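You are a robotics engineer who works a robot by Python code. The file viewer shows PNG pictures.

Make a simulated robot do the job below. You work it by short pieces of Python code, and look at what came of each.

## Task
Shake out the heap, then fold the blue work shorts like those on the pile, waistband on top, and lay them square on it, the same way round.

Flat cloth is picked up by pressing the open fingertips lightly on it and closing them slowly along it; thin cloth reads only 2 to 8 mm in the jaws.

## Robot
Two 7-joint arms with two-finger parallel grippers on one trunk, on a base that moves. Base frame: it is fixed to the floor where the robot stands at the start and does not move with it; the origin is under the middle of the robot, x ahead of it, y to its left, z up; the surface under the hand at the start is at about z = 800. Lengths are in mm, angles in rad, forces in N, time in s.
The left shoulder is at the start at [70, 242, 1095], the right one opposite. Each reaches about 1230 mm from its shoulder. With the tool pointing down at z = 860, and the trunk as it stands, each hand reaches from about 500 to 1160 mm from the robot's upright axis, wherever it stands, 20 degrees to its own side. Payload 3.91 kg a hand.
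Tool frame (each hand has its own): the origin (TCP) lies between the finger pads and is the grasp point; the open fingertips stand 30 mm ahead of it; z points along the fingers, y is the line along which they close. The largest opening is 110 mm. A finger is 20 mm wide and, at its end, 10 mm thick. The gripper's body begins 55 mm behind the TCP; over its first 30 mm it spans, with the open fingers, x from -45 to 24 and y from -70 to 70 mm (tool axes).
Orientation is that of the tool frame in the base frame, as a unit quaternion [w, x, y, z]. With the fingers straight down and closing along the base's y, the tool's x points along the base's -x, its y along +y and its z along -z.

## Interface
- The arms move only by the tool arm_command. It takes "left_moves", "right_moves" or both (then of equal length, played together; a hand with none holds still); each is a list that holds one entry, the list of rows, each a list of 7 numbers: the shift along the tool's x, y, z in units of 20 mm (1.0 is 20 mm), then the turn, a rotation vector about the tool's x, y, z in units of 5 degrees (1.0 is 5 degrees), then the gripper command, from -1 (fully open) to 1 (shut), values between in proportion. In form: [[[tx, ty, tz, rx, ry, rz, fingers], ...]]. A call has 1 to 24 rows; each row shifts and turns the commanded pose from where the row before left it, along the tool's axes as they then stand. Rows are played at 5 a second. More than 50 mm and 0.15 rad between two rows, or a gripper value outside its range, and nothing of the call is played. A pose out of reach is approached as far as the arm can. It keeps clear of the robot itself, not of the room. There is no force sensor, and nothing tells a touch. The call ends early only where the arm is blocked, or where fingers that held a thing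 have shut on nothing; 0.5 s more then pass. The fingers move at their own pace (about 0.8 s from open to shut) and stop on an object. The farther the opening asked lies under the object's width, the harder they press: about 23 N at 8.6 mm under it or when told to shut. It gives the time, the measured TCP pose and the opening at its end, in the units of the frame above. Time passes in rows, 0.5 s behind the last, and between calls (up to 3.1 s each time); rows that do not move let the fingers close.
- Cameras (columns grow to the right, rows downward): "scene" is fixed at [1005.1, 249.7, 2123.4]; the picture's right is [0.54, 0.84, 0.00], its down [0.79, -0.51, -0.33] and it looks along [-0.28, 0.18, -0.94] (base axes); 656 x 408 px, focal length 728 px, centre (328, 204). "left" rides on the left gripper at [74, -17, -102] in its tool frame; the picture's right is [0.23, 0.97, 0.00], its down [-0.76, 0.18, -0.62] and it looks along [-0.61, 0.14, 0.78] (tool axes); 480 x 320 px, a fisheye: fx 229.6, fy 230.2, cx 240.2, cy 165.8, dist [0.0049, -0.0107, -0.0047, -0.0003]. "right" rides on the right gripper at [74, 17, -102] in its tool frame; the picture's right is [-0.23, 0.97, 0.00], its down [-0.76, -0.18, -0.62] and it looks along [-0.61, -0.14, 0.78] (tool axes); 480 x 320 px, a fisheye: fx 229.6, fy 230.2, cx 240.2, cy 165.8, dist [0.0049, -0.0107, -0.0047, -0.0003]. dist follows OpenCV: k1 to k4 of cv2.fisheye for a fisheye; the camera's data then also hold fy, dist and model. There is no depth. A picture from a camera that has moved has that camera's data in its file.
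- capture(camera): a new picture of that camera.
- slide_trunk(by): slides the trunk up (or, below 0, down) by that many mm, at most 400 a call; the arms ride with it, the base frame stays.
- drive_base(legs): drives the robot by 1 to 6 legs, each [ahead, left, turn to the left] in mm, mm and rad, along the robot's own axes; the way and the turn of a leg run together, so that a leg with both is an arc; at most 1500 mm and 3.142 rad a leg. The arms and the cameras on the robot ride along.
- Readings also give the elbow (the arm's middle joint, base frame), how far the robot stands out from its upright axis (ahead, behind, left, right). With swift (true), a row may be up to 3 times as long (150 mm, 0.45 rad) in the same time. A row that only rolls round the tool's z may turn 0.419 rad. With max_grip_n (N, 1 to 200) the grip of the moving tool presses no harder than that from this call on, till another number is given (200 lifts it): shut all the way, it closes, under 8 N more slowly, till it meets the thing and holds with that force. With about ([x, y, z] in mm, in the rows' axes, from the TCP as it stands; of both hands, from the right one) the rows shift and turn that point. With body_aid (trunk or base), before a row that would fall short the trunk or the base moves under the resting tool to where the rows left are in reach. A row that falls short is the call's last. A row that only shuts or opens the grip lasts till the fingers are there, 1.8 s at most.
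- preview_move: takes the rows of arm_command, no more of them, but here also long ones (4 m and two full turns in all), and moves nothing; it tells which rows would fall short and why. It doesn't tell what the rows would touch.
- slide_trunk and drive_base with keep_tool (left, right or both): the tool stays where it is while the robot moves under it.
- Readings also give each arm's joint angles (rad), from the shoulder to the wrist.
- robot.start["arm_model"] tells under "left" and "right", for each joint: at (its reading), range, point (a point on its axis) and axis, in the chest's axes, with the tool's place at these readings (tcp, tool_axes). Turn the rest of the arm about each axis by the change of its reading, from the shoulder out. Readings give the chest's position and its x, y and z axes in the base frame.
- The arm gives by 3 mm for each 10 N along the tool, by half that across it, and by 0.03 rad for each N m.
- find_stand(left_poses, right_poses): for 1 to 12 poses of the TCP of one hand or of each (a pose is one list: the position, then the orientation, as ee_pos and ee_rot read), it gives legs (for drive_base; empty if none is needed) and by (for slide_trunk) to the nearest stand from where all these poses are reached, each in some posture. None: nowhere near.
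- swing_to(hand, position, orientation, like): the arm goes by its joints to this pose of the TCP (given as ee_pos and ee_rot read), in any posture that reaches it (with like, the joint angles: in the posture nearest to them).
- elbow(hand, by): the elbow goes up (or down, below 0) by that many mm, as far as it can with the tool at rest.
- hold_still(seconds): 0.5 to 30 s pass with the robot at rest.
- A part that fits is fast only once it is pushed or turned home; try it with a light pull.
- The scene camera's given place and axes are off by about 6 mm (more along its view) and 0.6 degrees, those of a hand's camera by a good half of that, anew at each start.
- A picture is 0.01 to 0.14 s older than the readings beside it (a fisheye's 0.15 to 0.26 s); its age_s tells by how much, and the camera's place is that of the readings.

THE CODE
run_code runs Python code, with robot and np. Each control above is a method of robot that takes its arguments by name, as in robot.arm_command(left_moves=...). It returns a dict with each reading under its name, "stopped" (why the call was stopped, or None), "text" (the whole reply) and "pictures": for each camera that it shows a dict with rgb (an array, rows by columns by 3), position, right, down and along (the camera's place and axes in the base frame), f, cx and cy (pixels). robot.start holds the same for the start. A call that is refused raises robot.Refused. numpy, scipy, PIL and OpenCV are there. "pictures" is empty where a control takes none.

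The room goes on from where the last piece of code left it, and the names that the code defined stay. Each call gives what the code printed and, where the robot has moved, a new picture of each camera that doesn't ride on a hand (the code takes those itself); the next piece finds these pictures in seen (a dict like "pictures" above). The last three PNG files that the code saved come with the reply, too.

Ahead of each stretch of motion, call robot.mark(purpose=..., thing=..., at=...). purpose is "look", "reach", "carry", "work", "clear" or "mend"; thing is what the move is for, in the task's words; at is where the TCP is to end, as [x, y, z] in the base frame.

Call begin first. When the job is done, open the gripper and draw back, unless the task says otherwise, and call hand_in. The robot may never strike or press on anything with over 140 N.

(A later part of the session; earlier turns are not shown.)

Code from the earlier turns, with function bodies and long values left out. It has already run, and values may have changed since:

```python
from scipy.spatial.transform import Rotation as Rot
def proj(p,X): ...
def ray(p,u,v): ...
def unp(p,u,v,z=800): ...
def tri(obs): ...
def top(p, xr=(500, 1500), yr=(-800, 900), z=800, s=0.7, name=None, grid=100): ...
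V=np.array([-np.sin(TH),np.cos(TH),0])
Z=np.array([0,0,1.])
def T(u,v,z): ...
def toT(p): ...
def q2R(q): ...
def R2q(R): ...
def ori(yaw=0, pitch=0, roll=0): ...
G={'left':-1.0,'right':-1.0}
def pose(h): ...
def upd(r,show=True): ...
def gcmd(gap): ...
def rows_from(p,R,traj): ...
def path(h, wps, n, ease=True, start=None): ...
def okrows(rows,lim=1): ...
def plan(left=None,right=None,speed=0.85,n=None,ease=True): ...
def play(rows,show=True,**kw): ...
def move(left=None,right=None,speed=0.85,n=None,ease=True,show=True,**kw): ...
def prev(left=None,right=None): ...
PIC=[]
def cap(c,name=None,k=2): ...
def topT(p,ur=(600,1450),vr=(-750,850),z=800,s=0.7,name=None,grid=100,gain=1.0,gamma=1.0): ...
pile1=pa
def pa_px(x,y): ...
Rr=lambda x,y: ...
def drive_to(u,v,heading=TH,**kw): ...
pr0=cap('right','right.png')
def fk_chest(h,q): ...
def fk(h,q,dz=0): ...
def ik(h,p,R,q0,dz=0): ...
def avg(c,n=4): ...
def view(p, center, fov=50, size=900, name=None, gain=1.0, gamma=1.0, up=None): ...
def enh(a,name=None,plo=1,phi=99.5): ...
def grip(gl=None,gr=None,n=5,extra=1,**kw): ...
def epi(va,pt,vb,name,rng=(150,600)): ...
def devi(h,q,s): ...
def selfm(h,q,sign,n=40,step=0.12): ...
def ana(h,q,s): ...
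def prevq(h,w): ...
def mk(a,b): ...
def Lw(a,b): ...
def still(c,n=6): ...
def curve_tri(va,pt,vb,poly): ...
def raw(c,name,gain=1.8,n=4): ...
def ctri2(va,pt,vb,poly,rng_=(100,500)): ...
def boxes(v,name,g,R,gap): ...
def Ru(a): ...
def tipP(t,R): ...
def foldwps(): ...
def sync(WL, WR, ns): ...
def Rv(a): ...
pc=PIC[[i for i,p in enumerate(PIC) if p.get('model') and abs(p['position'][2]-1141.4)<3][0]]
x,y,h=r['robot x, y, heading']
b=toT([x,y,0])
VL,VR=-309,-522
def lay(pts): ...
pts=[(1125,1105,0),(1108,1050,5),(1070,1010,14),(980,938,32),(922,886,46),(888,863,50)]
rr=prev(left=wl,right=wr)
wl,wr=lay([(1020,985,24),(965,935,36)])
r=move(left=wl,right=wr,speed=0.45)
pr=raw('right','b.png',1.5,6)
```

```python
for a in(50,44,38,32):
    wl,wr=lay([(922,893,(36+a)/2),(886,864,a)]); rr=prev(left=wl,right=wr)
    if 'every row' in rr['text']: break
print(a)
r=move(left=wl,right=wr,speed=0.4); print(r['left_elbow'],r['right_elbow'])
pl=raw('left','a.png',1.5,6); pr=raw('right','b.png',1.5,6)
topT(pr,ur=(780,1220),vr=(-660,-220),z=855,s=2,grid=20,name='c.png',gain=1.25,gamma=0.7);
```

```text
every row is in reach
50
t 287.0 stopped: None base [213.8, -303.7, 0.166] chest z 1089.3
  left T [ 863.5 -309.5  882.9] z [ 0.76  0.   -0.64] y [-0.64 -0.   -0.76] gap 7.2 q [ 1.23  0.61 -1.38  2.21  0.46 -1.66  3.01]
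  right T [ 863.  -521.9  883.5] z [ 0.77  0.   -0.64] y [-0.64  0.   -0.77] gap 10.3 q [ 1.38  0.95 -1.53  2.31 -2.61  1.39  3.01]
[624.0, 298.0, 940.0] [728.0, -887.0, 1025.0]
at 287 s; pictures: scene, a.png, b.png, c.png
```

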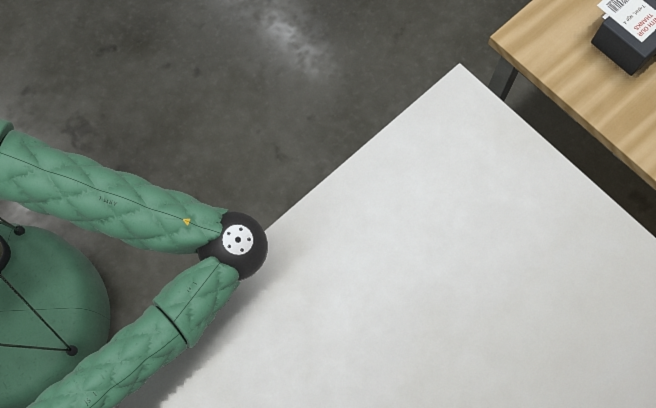

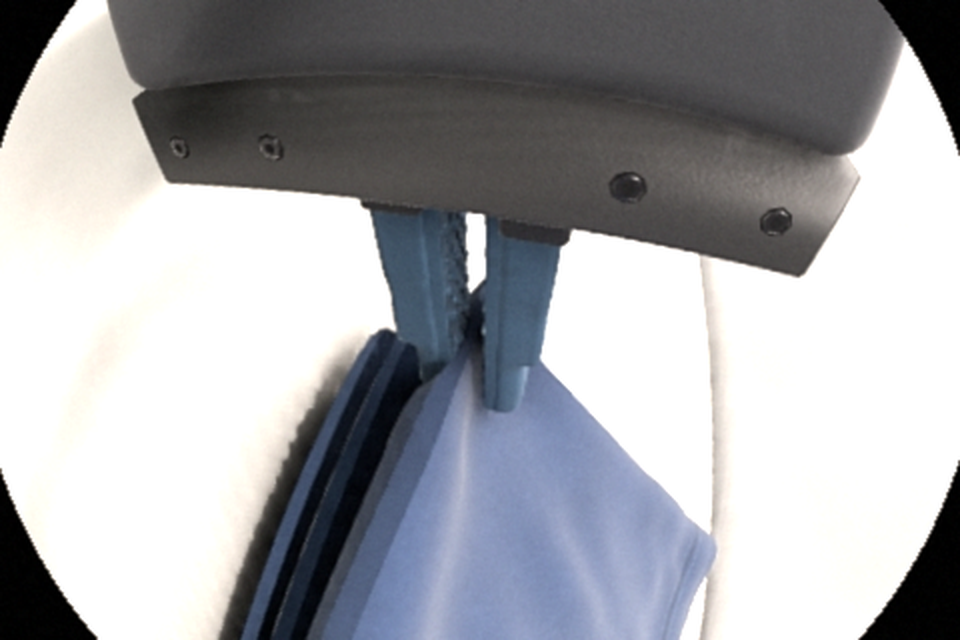

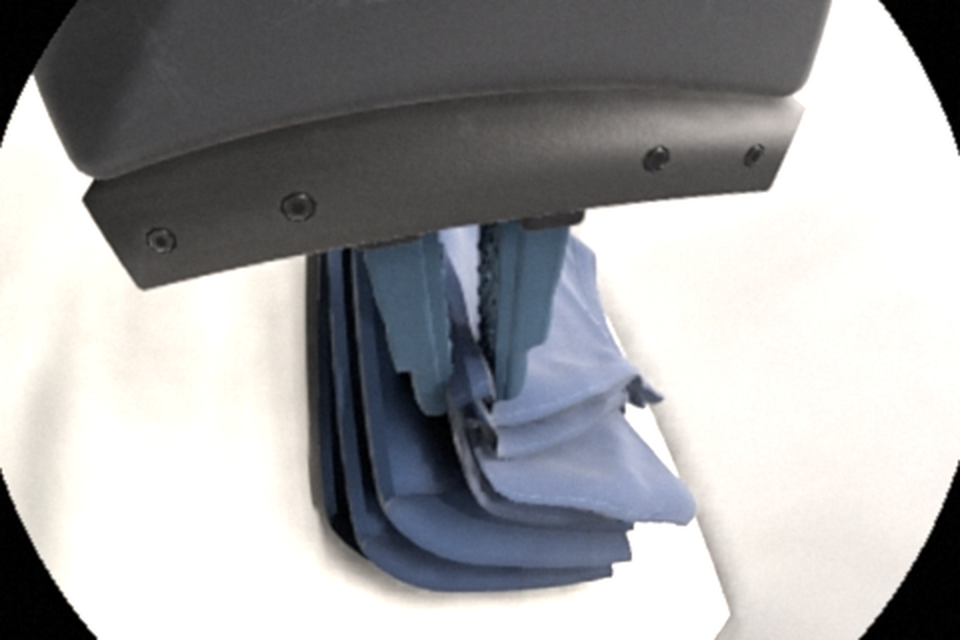

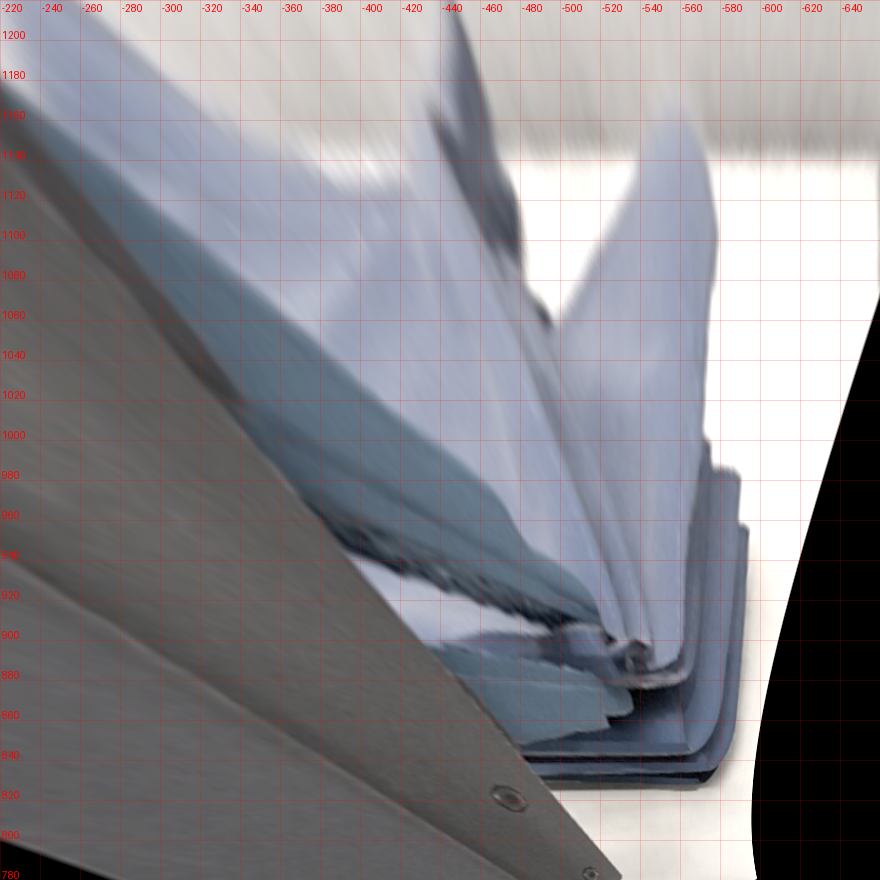

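```python
topT(pl,ur=(800,1000),vr=(-420,-240),z=842,s=4,grid=20,name='a.png',gain=1.4,gamma=0.6);
topT(pl,ur=(800,1200),vr=(-420,-240),z=865,s=2.5,grid=20,name='b.png',gain=1.4,gamma=0.6);
def px(x,y): return (479.25-x/2,319.25-y/2)
for nm,a in[('waist L corner',(715,548)),('nose',(352,530)),('nose2',(310,625)),('pile nearL top',(392,330))]:
    print(nm,[np.round(toT(unp(pl,*px(*a),z))).tolist() for z in(842,855,865,875)])
for nm,a in[('waist R corner',(663,400)),('hem corner',(695,515)),('nose',(470,480)),('pile nearR',(382,505))]:
    print(nm,[np.round(toT(unp(pr,*px(*a),z))).tolist() for z in(842,855,865,875)])
```

```text
waist L corner [[1288.0, -283.0, 842.0], [1235.0, -294.0, 855.0], [1194.0, -302.0, 865.0], [1152.0, -311.0, 875.0]]
nose [[874.0, -369.0, 842.0], [865.0, -370.0, 855.0], [859.0, -372.0, 865.0], [852.0, -373.0, 875.0]]
nose2 [[870.0, -401.0, 842.0], [862.0, -399.0, 855.0], [856.0, -397.0, 865.0], [850.0, -396.0, 875.0]]
pile nearL top [[861.0, -303.0, 842.0], [854.0, -311.0, 855.0], [849.0, -318.0, 865.0], [844.0, -325.0, 875.0]]
waist R corner [[1291.0, -424.0, 842.0], [1219.0, -448.0, 855.0], [1163.0, -467.0, 865.0], [1107.0, -485.0, 875.0]]
hem corner [[1206.0, -568.0, 842.0], [1145.0, -572.0, 855.0], [1099.0, -575.0, 865.0], [1052.0, -578.0, 875.0]]
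nose [[897.0, -549.0, 842.0], [880.0, -556.0, 855.0], [866.0, -561.0, 865.0], [853.0, -566.0, 875.0]]
pile nearR [[856.0, -561.0, 842.0], [844.0, -566.0, 855.0], [835.0, -570.0, 865.0], [826.0, -573.0, 875.0]]
at 287 s; pictures: a.png, b.png
```

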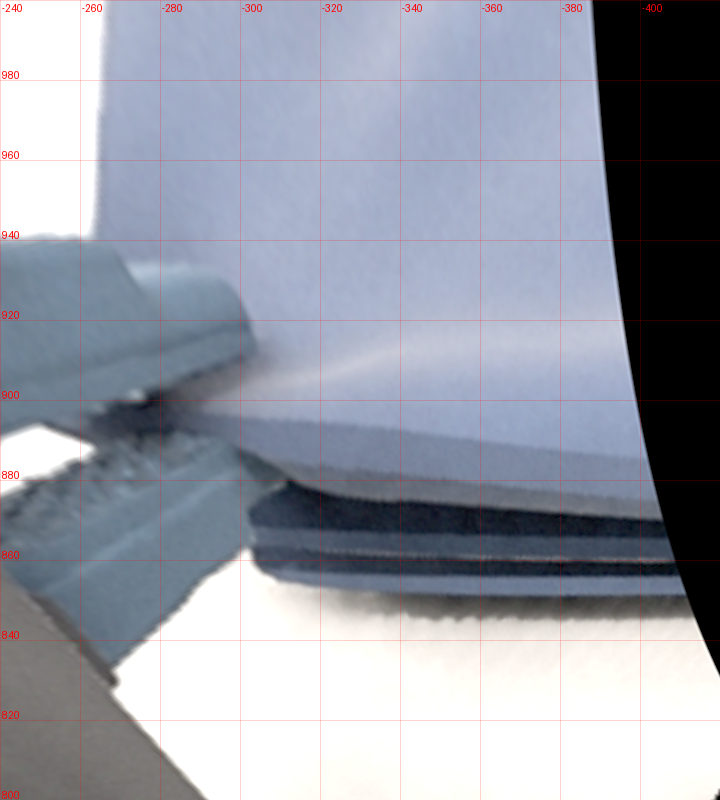

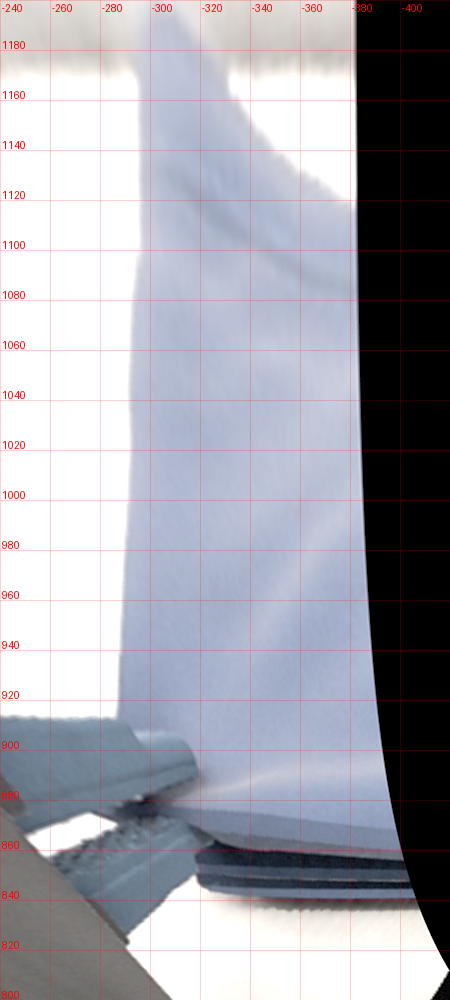

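```python
def both(pts):
    wl=[];wr=[]
    for u,dv,z,a,gap in pts:
        R=Rv(a)*ori(90); wl.append((tipP(T(u,VL+dv,z),R),R,gcmd(gap))); wr.append((tipP(T(u,VR+dv,z),R),R,gcmd(gap)))
    return wl,wr
w1=both([(885,6,864,50,0)])
w2=both([(884,6,868,49,28),(852,6,876,45,34),(815,6,915,34,40)])
endL=(T(860,-190,1080),ori(90,0),-1.0); endR=(T(985,-585,1130),ori(90,0),-1.0)
rr=prev(left=w1[0]+w2[0]+[endL],right=w1[1]+w2[1]+[endR])
if 'every row' in rr['text']:
    robot.mark(purpose='carry',thing='folded blue work shorts onto the pile',at=w1[0][0][0].tolist())
    r=play(sync(*w1,[2]),show=False)
    robot.mark(purpose='clear',thing='folded blue work shorts on the pile',at=w2[0][-1][0].tolist())
    r=play(sync(*w2,[4,4,3])); print(r['left_elbow'],r['right_elbow'])
pl=raw('left','a.png',1.5,6); pr=raw('right','b.png',1.5,6); plK,prK=pl,pr
```

```text
every row is in reach
t 290.3 stopped: stopped in row 7 (left hand): the arm was blocked; the commanded pose is now the measured one base [213.6, -303.8, 0.166] chest z 1089.2
  left T [ 858.1 -299.5  895. ] z [ 0.75  0.01 -0.66] y [-0.66  0.   -0.75] gap 32.4 q [ 1.13  0.6  -1.24  2.23  0.45 -1.73  2.91]
  right T [ 854.5 -516.2  889.1] z [ 0.74 -0.   -0.68] y [-0.68 -0.   -0.74] gap 30.8 q [ 1.3   0.93 -1.42  2.31 -2.56  1.46  2.95]
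clock: 290.3
left_ee_pos: [897.1, -145.9, 895.0]
left_ee_rot: [-0.318, 0.699, -0.585, 0.261]
left_finger_gap: 32.4
left_joint angles: [1.126, 0.602, -1.236, 2.231, 0.447, -1.73, 2.909]
left_elbow: [611.0, 292.0, 900.0]
right_ee_pos: [931.2, -360.0, 889.1]
right_ee_rot: [-0.307, 0.702, -0.587, 0.26]
right_finger_gap: 30.8
right_joint angles: [1.295, 0.934, -1.417, 2.311, -2.559, 1.457, 2.95]
right_elbow: [729.0, -881.0, 1000.0]
left joints allow a turn about the tool's z of: [6.283, -1.222]
right joints allow a turn about the tool's z of: [0.698, -6.283]
trunk travel left (down, up): [-535.0, 405.0]
robot x, y, heading: [213.6, -303.8, 0.166]
stands out: [740.0, 270.0, 610.0, 740.0]
chest position: [222.1, -305.1, 1089.2]
chest axes: [[0.985, 0.1721, -0.0085], [-0.1721, 0.9851, 0.0014], [0.0086, 0.0001, 1.0]]
stopped in row 7 (left hand): the arm was blocked; the commanded pose is now the measured one
[611.0, 292.0, 900.0] [729.0, -881.0, 1000.0]
at 290 s; pictures: scene, a.png, b.png
```

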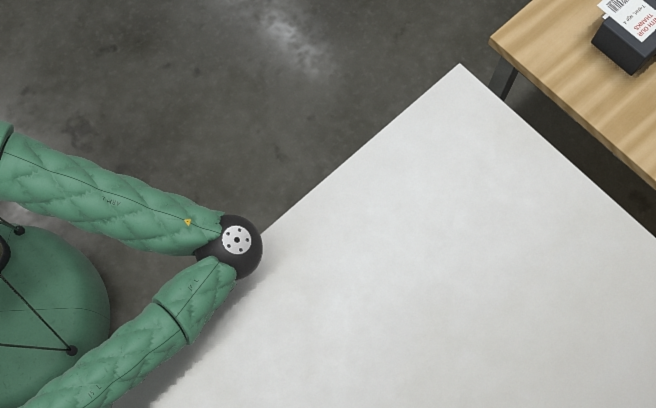

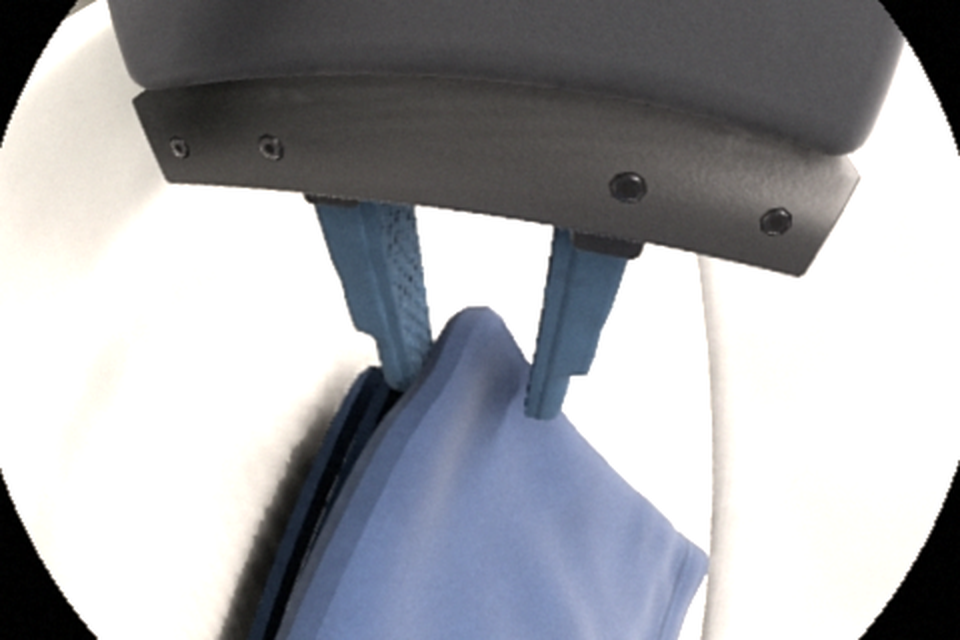

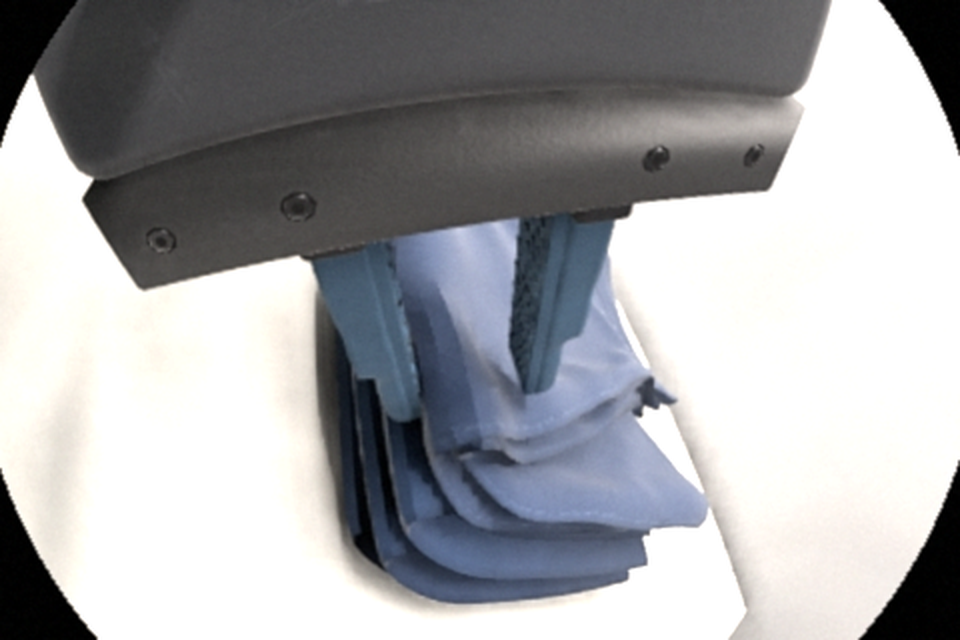

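```python
G['left']=gcmd(32); G['right']=gcmd(32)
robot.mark(purpose='mend',thing='left elbow, away from the table edge',at=pose('left')[0].tolist())
r=upd(robot.elbow(hand='left',by=100)); print(r['left_elbow'],r['right_elbow'])
w2=both([(868,7,881,38,34),(842,7,896,27,38),(815,7,945,14,50)])
for h,w in zip(('left','right'),w2):
    q=np.array(r[h+'_joint angles'])
    for x in w:
        q,e=ik(h,x[0],x[1],q); print(h,q,e,np.round(toT(fk(h,q)[2][3])))
rr=prev(left=w2[0]+[endL],right=w2[1]+[endR])
```

```text
t 291.2 stopped: None base [213.7, -303.6, 0.166] chest z 1088.8
  left T [ 858.5 -298.7  895.4] z [ 0.75  0.01 -0.66] y [-0.66  0.   -0.75] gap 32.4 q [ 1.26  0.63 -1.38  2.23  0.51 -1.68  3.02]
  right T [ 855.1 -516.   888.8] z [ 0.74 -0.   -0.68] y [-0.68 -0.01 -0.74] gap 30.8 q [ 1.3   0.94 -1.42  2.31 -2.56  1.46  2.95]
[622.0, 307.0, 956.0] [729.0, -881.0, 1000.0]
left [ 1.26  0.62 -1.31  2.19  0.74 -1.7   2.98] 0.0 [671. 185. 959.]
left [ 1.28  0.6  -1.24  2.17  0.97 -1.78  2.97] 0.0 [680. 177. 969.]
left [ 1.32  0.57 -1.15  2.12  1.28 -1.89  2.99] 0.0 [692. 163. 988.]
right [ 1.34  0.91 -1.38  2.27 -2.32  1.51  2.89] 0.0 [ 581. -990. 1010.]
right [ 1.38  0.9  -1.34  2.25 -2.08  1.59  2.86] 0.0 [ 588. -986. 1025.]
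right [ 1.45  0.87 -1.27  2.19 -1.76  1.72  2.84] 0.0 [ 603. -976. 1051.]
every row is in reach
at 291 s; pictures: scene
```

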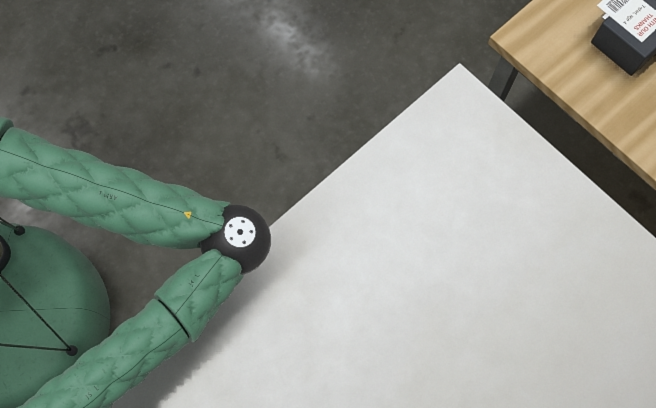

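```python
rz=lambda a:Rot.from_euler('z',np.radians(a))
wl=[(x[0],x[1]*rz(a),x[2]) for x,a in zip(w2[0],(4,12,28))]+[(T(870,-300,1110),ori(0,0),-1.0)]
wr=[(x[0],x[1]*rz(a),x[2]) for x,a in zip(w2[1],(-2,-4,-5))]+[(T(990,-590,1130),ori(90,0),-1.0)]
rr=prev(left=wl,right=wr)
robot.mark(purpose='clear',thing='folded blue work shorts on the pile',at=wl[-1][0].tolist())
rows=sync(wl,wr,[3,3,4,10]); print({h:okrows(x) for h,x in rows.items()})
if 'every row' in rr['text'] and all(okrows(x) for x in rows.values()):
    r=play(rows); print(r['left_elbow'],r['right_elbow'])
for _ in range(2): still('right',3)
pl=still('left',8); pr=still('right',8)
topT(pl,ur=(800,1200),vr=(-640,-220),z=860,s=2.2,grid=20,name='a.png',gain=1.25,gamma=0.7)
topT(pr,ur=(800,1200),vr=(-640,-220),z=860,s=2.2,grid=20,name='b.png',gain=1.25,gamma=0.7)
view(pl,T(1000,-420,850),65,name='c.png',gain=1.5);
```

```text
every row is in reach
{'left': True, 'right': True}
t 295.7 stopped: None base [213.7, -303.7, 0.166] chest z 1090.1
  left T [ 869.9 -300.6 1109.7] z [ 0.  0. -1.] y [0. 1. 0.] gap 110.0 q [ 1.79  0.56 -1.43  1.82  1.81 -1.77  1.3 ]
  right T [ 988.7 -590.6 1130.4] z [ 0. -0. -1.] y [-1.  0. -0.] gap 109.5 q [ 1.82  0.76 -1.48  1.58 -1.4   1.82  2.42]
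[653.0, 279.0, 1200.0] [781.0, -803.0, 1196.0]
at 296 s; pictures: scene, a.png, b.png, c.png
```

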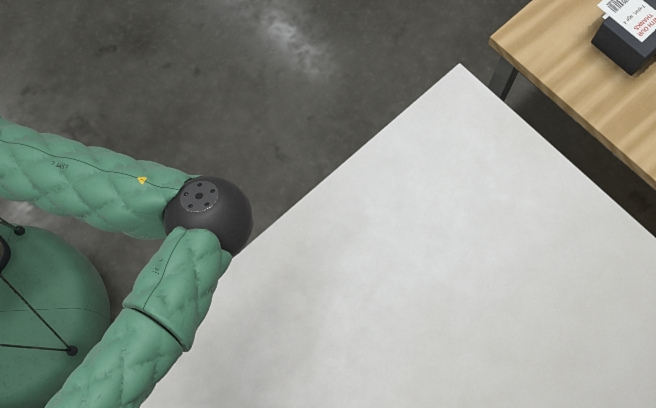

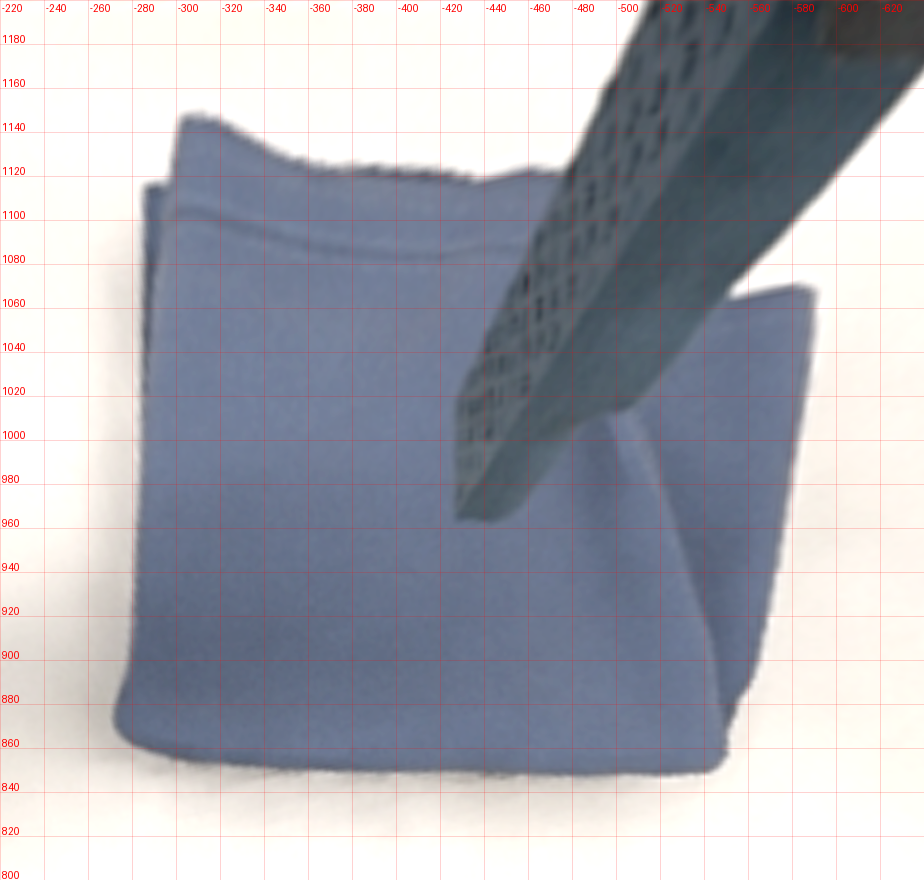

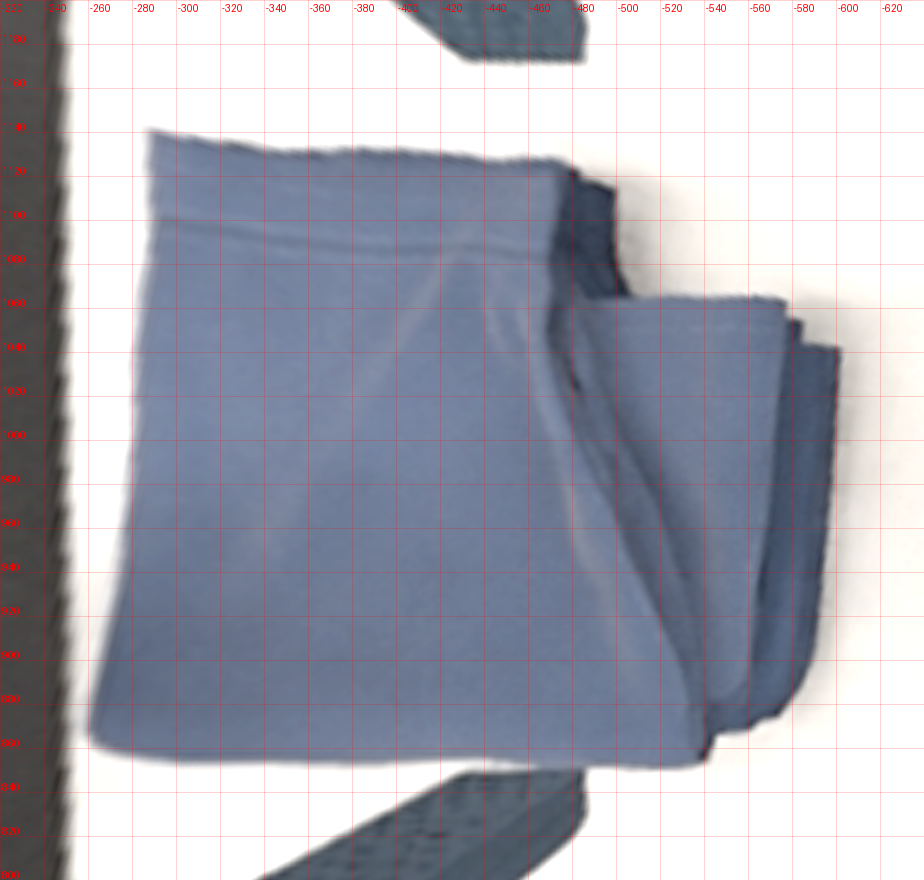

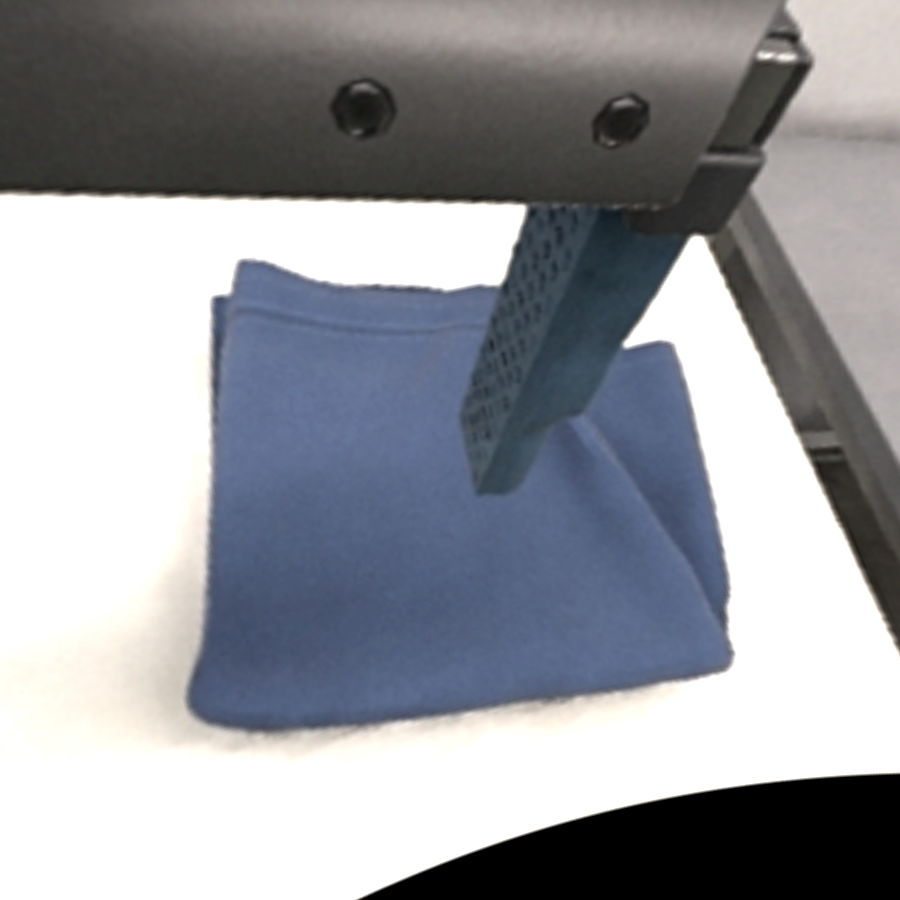

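```python
def tp_(p,x,y): return proj(p,T(1200-y/2.2,-220-x/2.2,860))
for nm,a,b in[('waist left',(182,116),(149,130)),('fold left',(118,735),(90,740)),('fold right',(724,764),(703,762)),('hem right',(816,289),(785,301)),('seam left',(172,210),(152,218))]:
    X,e=tri([(pl,*tp_(pl,*a)),(pr,*tp_(pr,*b))]); print(nm,np.round(toT(X)),e)
# has the pile moved?
print('pile far-left now',np.round(toT(unp(pl,*tp_(pl,145,185),842))),'before',np.round(toT(unp(pr0,*px(714,488),842))))
X,e=tri([(pile1,*pa_px(884,360)),(pr,*tp_(pr,840,347))]); print('lower hem corner then/now',np.round(toT(X)),e)
X,e=tri([(pile1,*pa_px(838,320)),(pr,*tp_(pr,803,320))]); print('upper hem corner then/now',np.round(toT(X)),e)
v=view(prK,T(960,-540,855),62,up=Z,size=1000,name='a.png',gain=1.9)
view(pr,T(1000,-500,850),45,size=1000,name='b.png',gain=1.9,up=V+Z);
```

```text
waist left [1134. -303.  875.] [array([0.1, 0.3]), array([ 0.1, -0.2])]
fold left [ 865. -274.  871.] [array([0.3, 1.2]), array([ 0.6, -0.5])]
fold right [ 854. -543.  867.] [array([0.5, 1.2]), array([ 1.2, -0.7])]
hem right [1059. -580.  873.] [array([0.1, 0.4]), array([ 0.3, -0.4])]
seam left [1097. -298.  869.] [array([0. , 0.2]), array([ 0.1, -0.2])]
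pile far-left now [1132. -284.  842.] before [1138. -261.  842.]
lower hem corner then/now [1054. -592.  817.] [array([-1.6, -1.4]), array([-1.7,  2.1])]
upper hem corner then/now [1069. -573.  820.] [array([-2. , -1.7]), array([-2. ,  2.6])]
at 296 s; pictures: a.png, b.png
```

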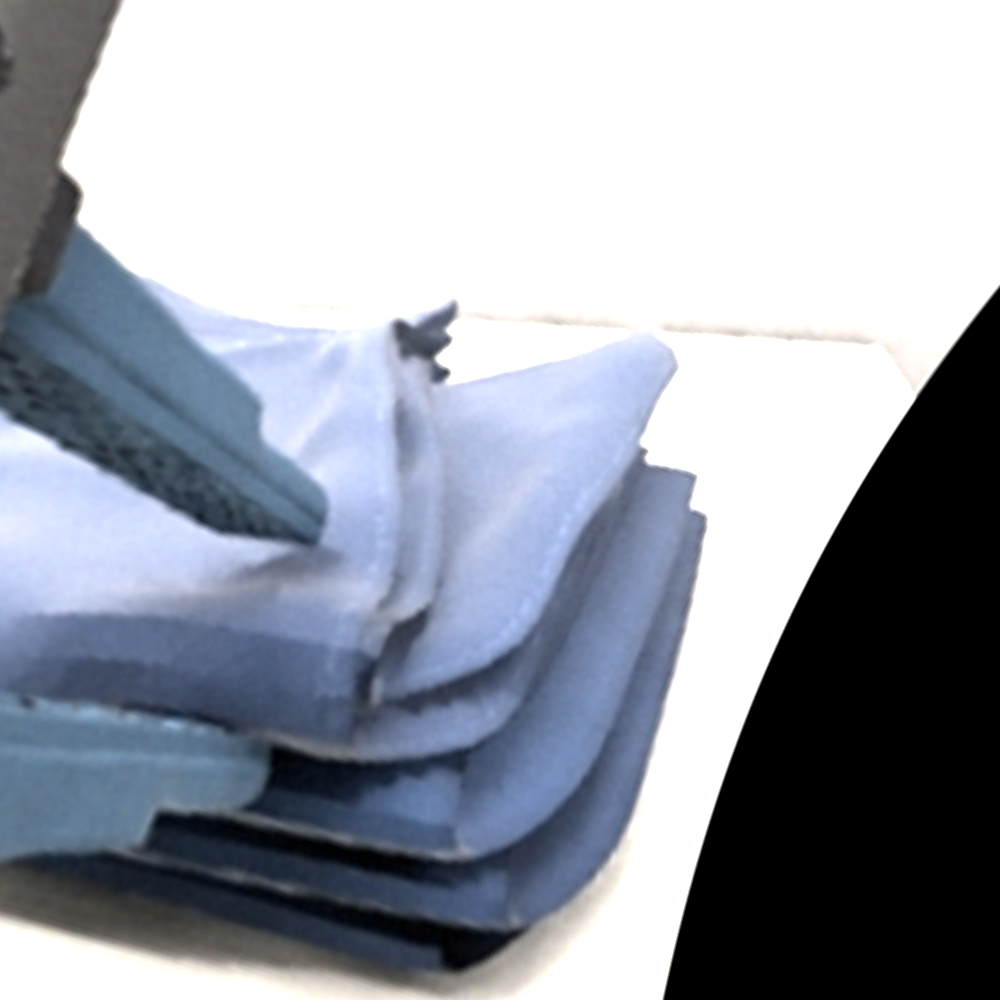

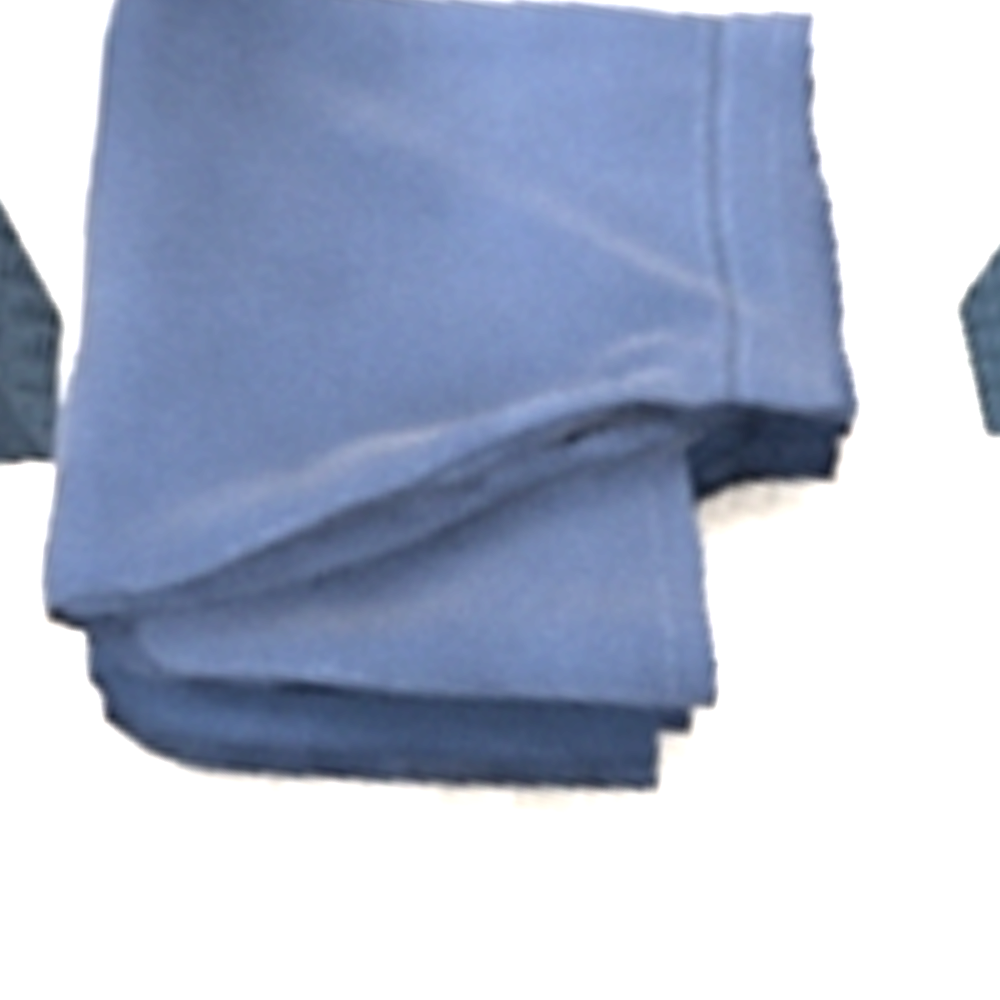

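Request:
hand_in()

```text
Handed in.
```

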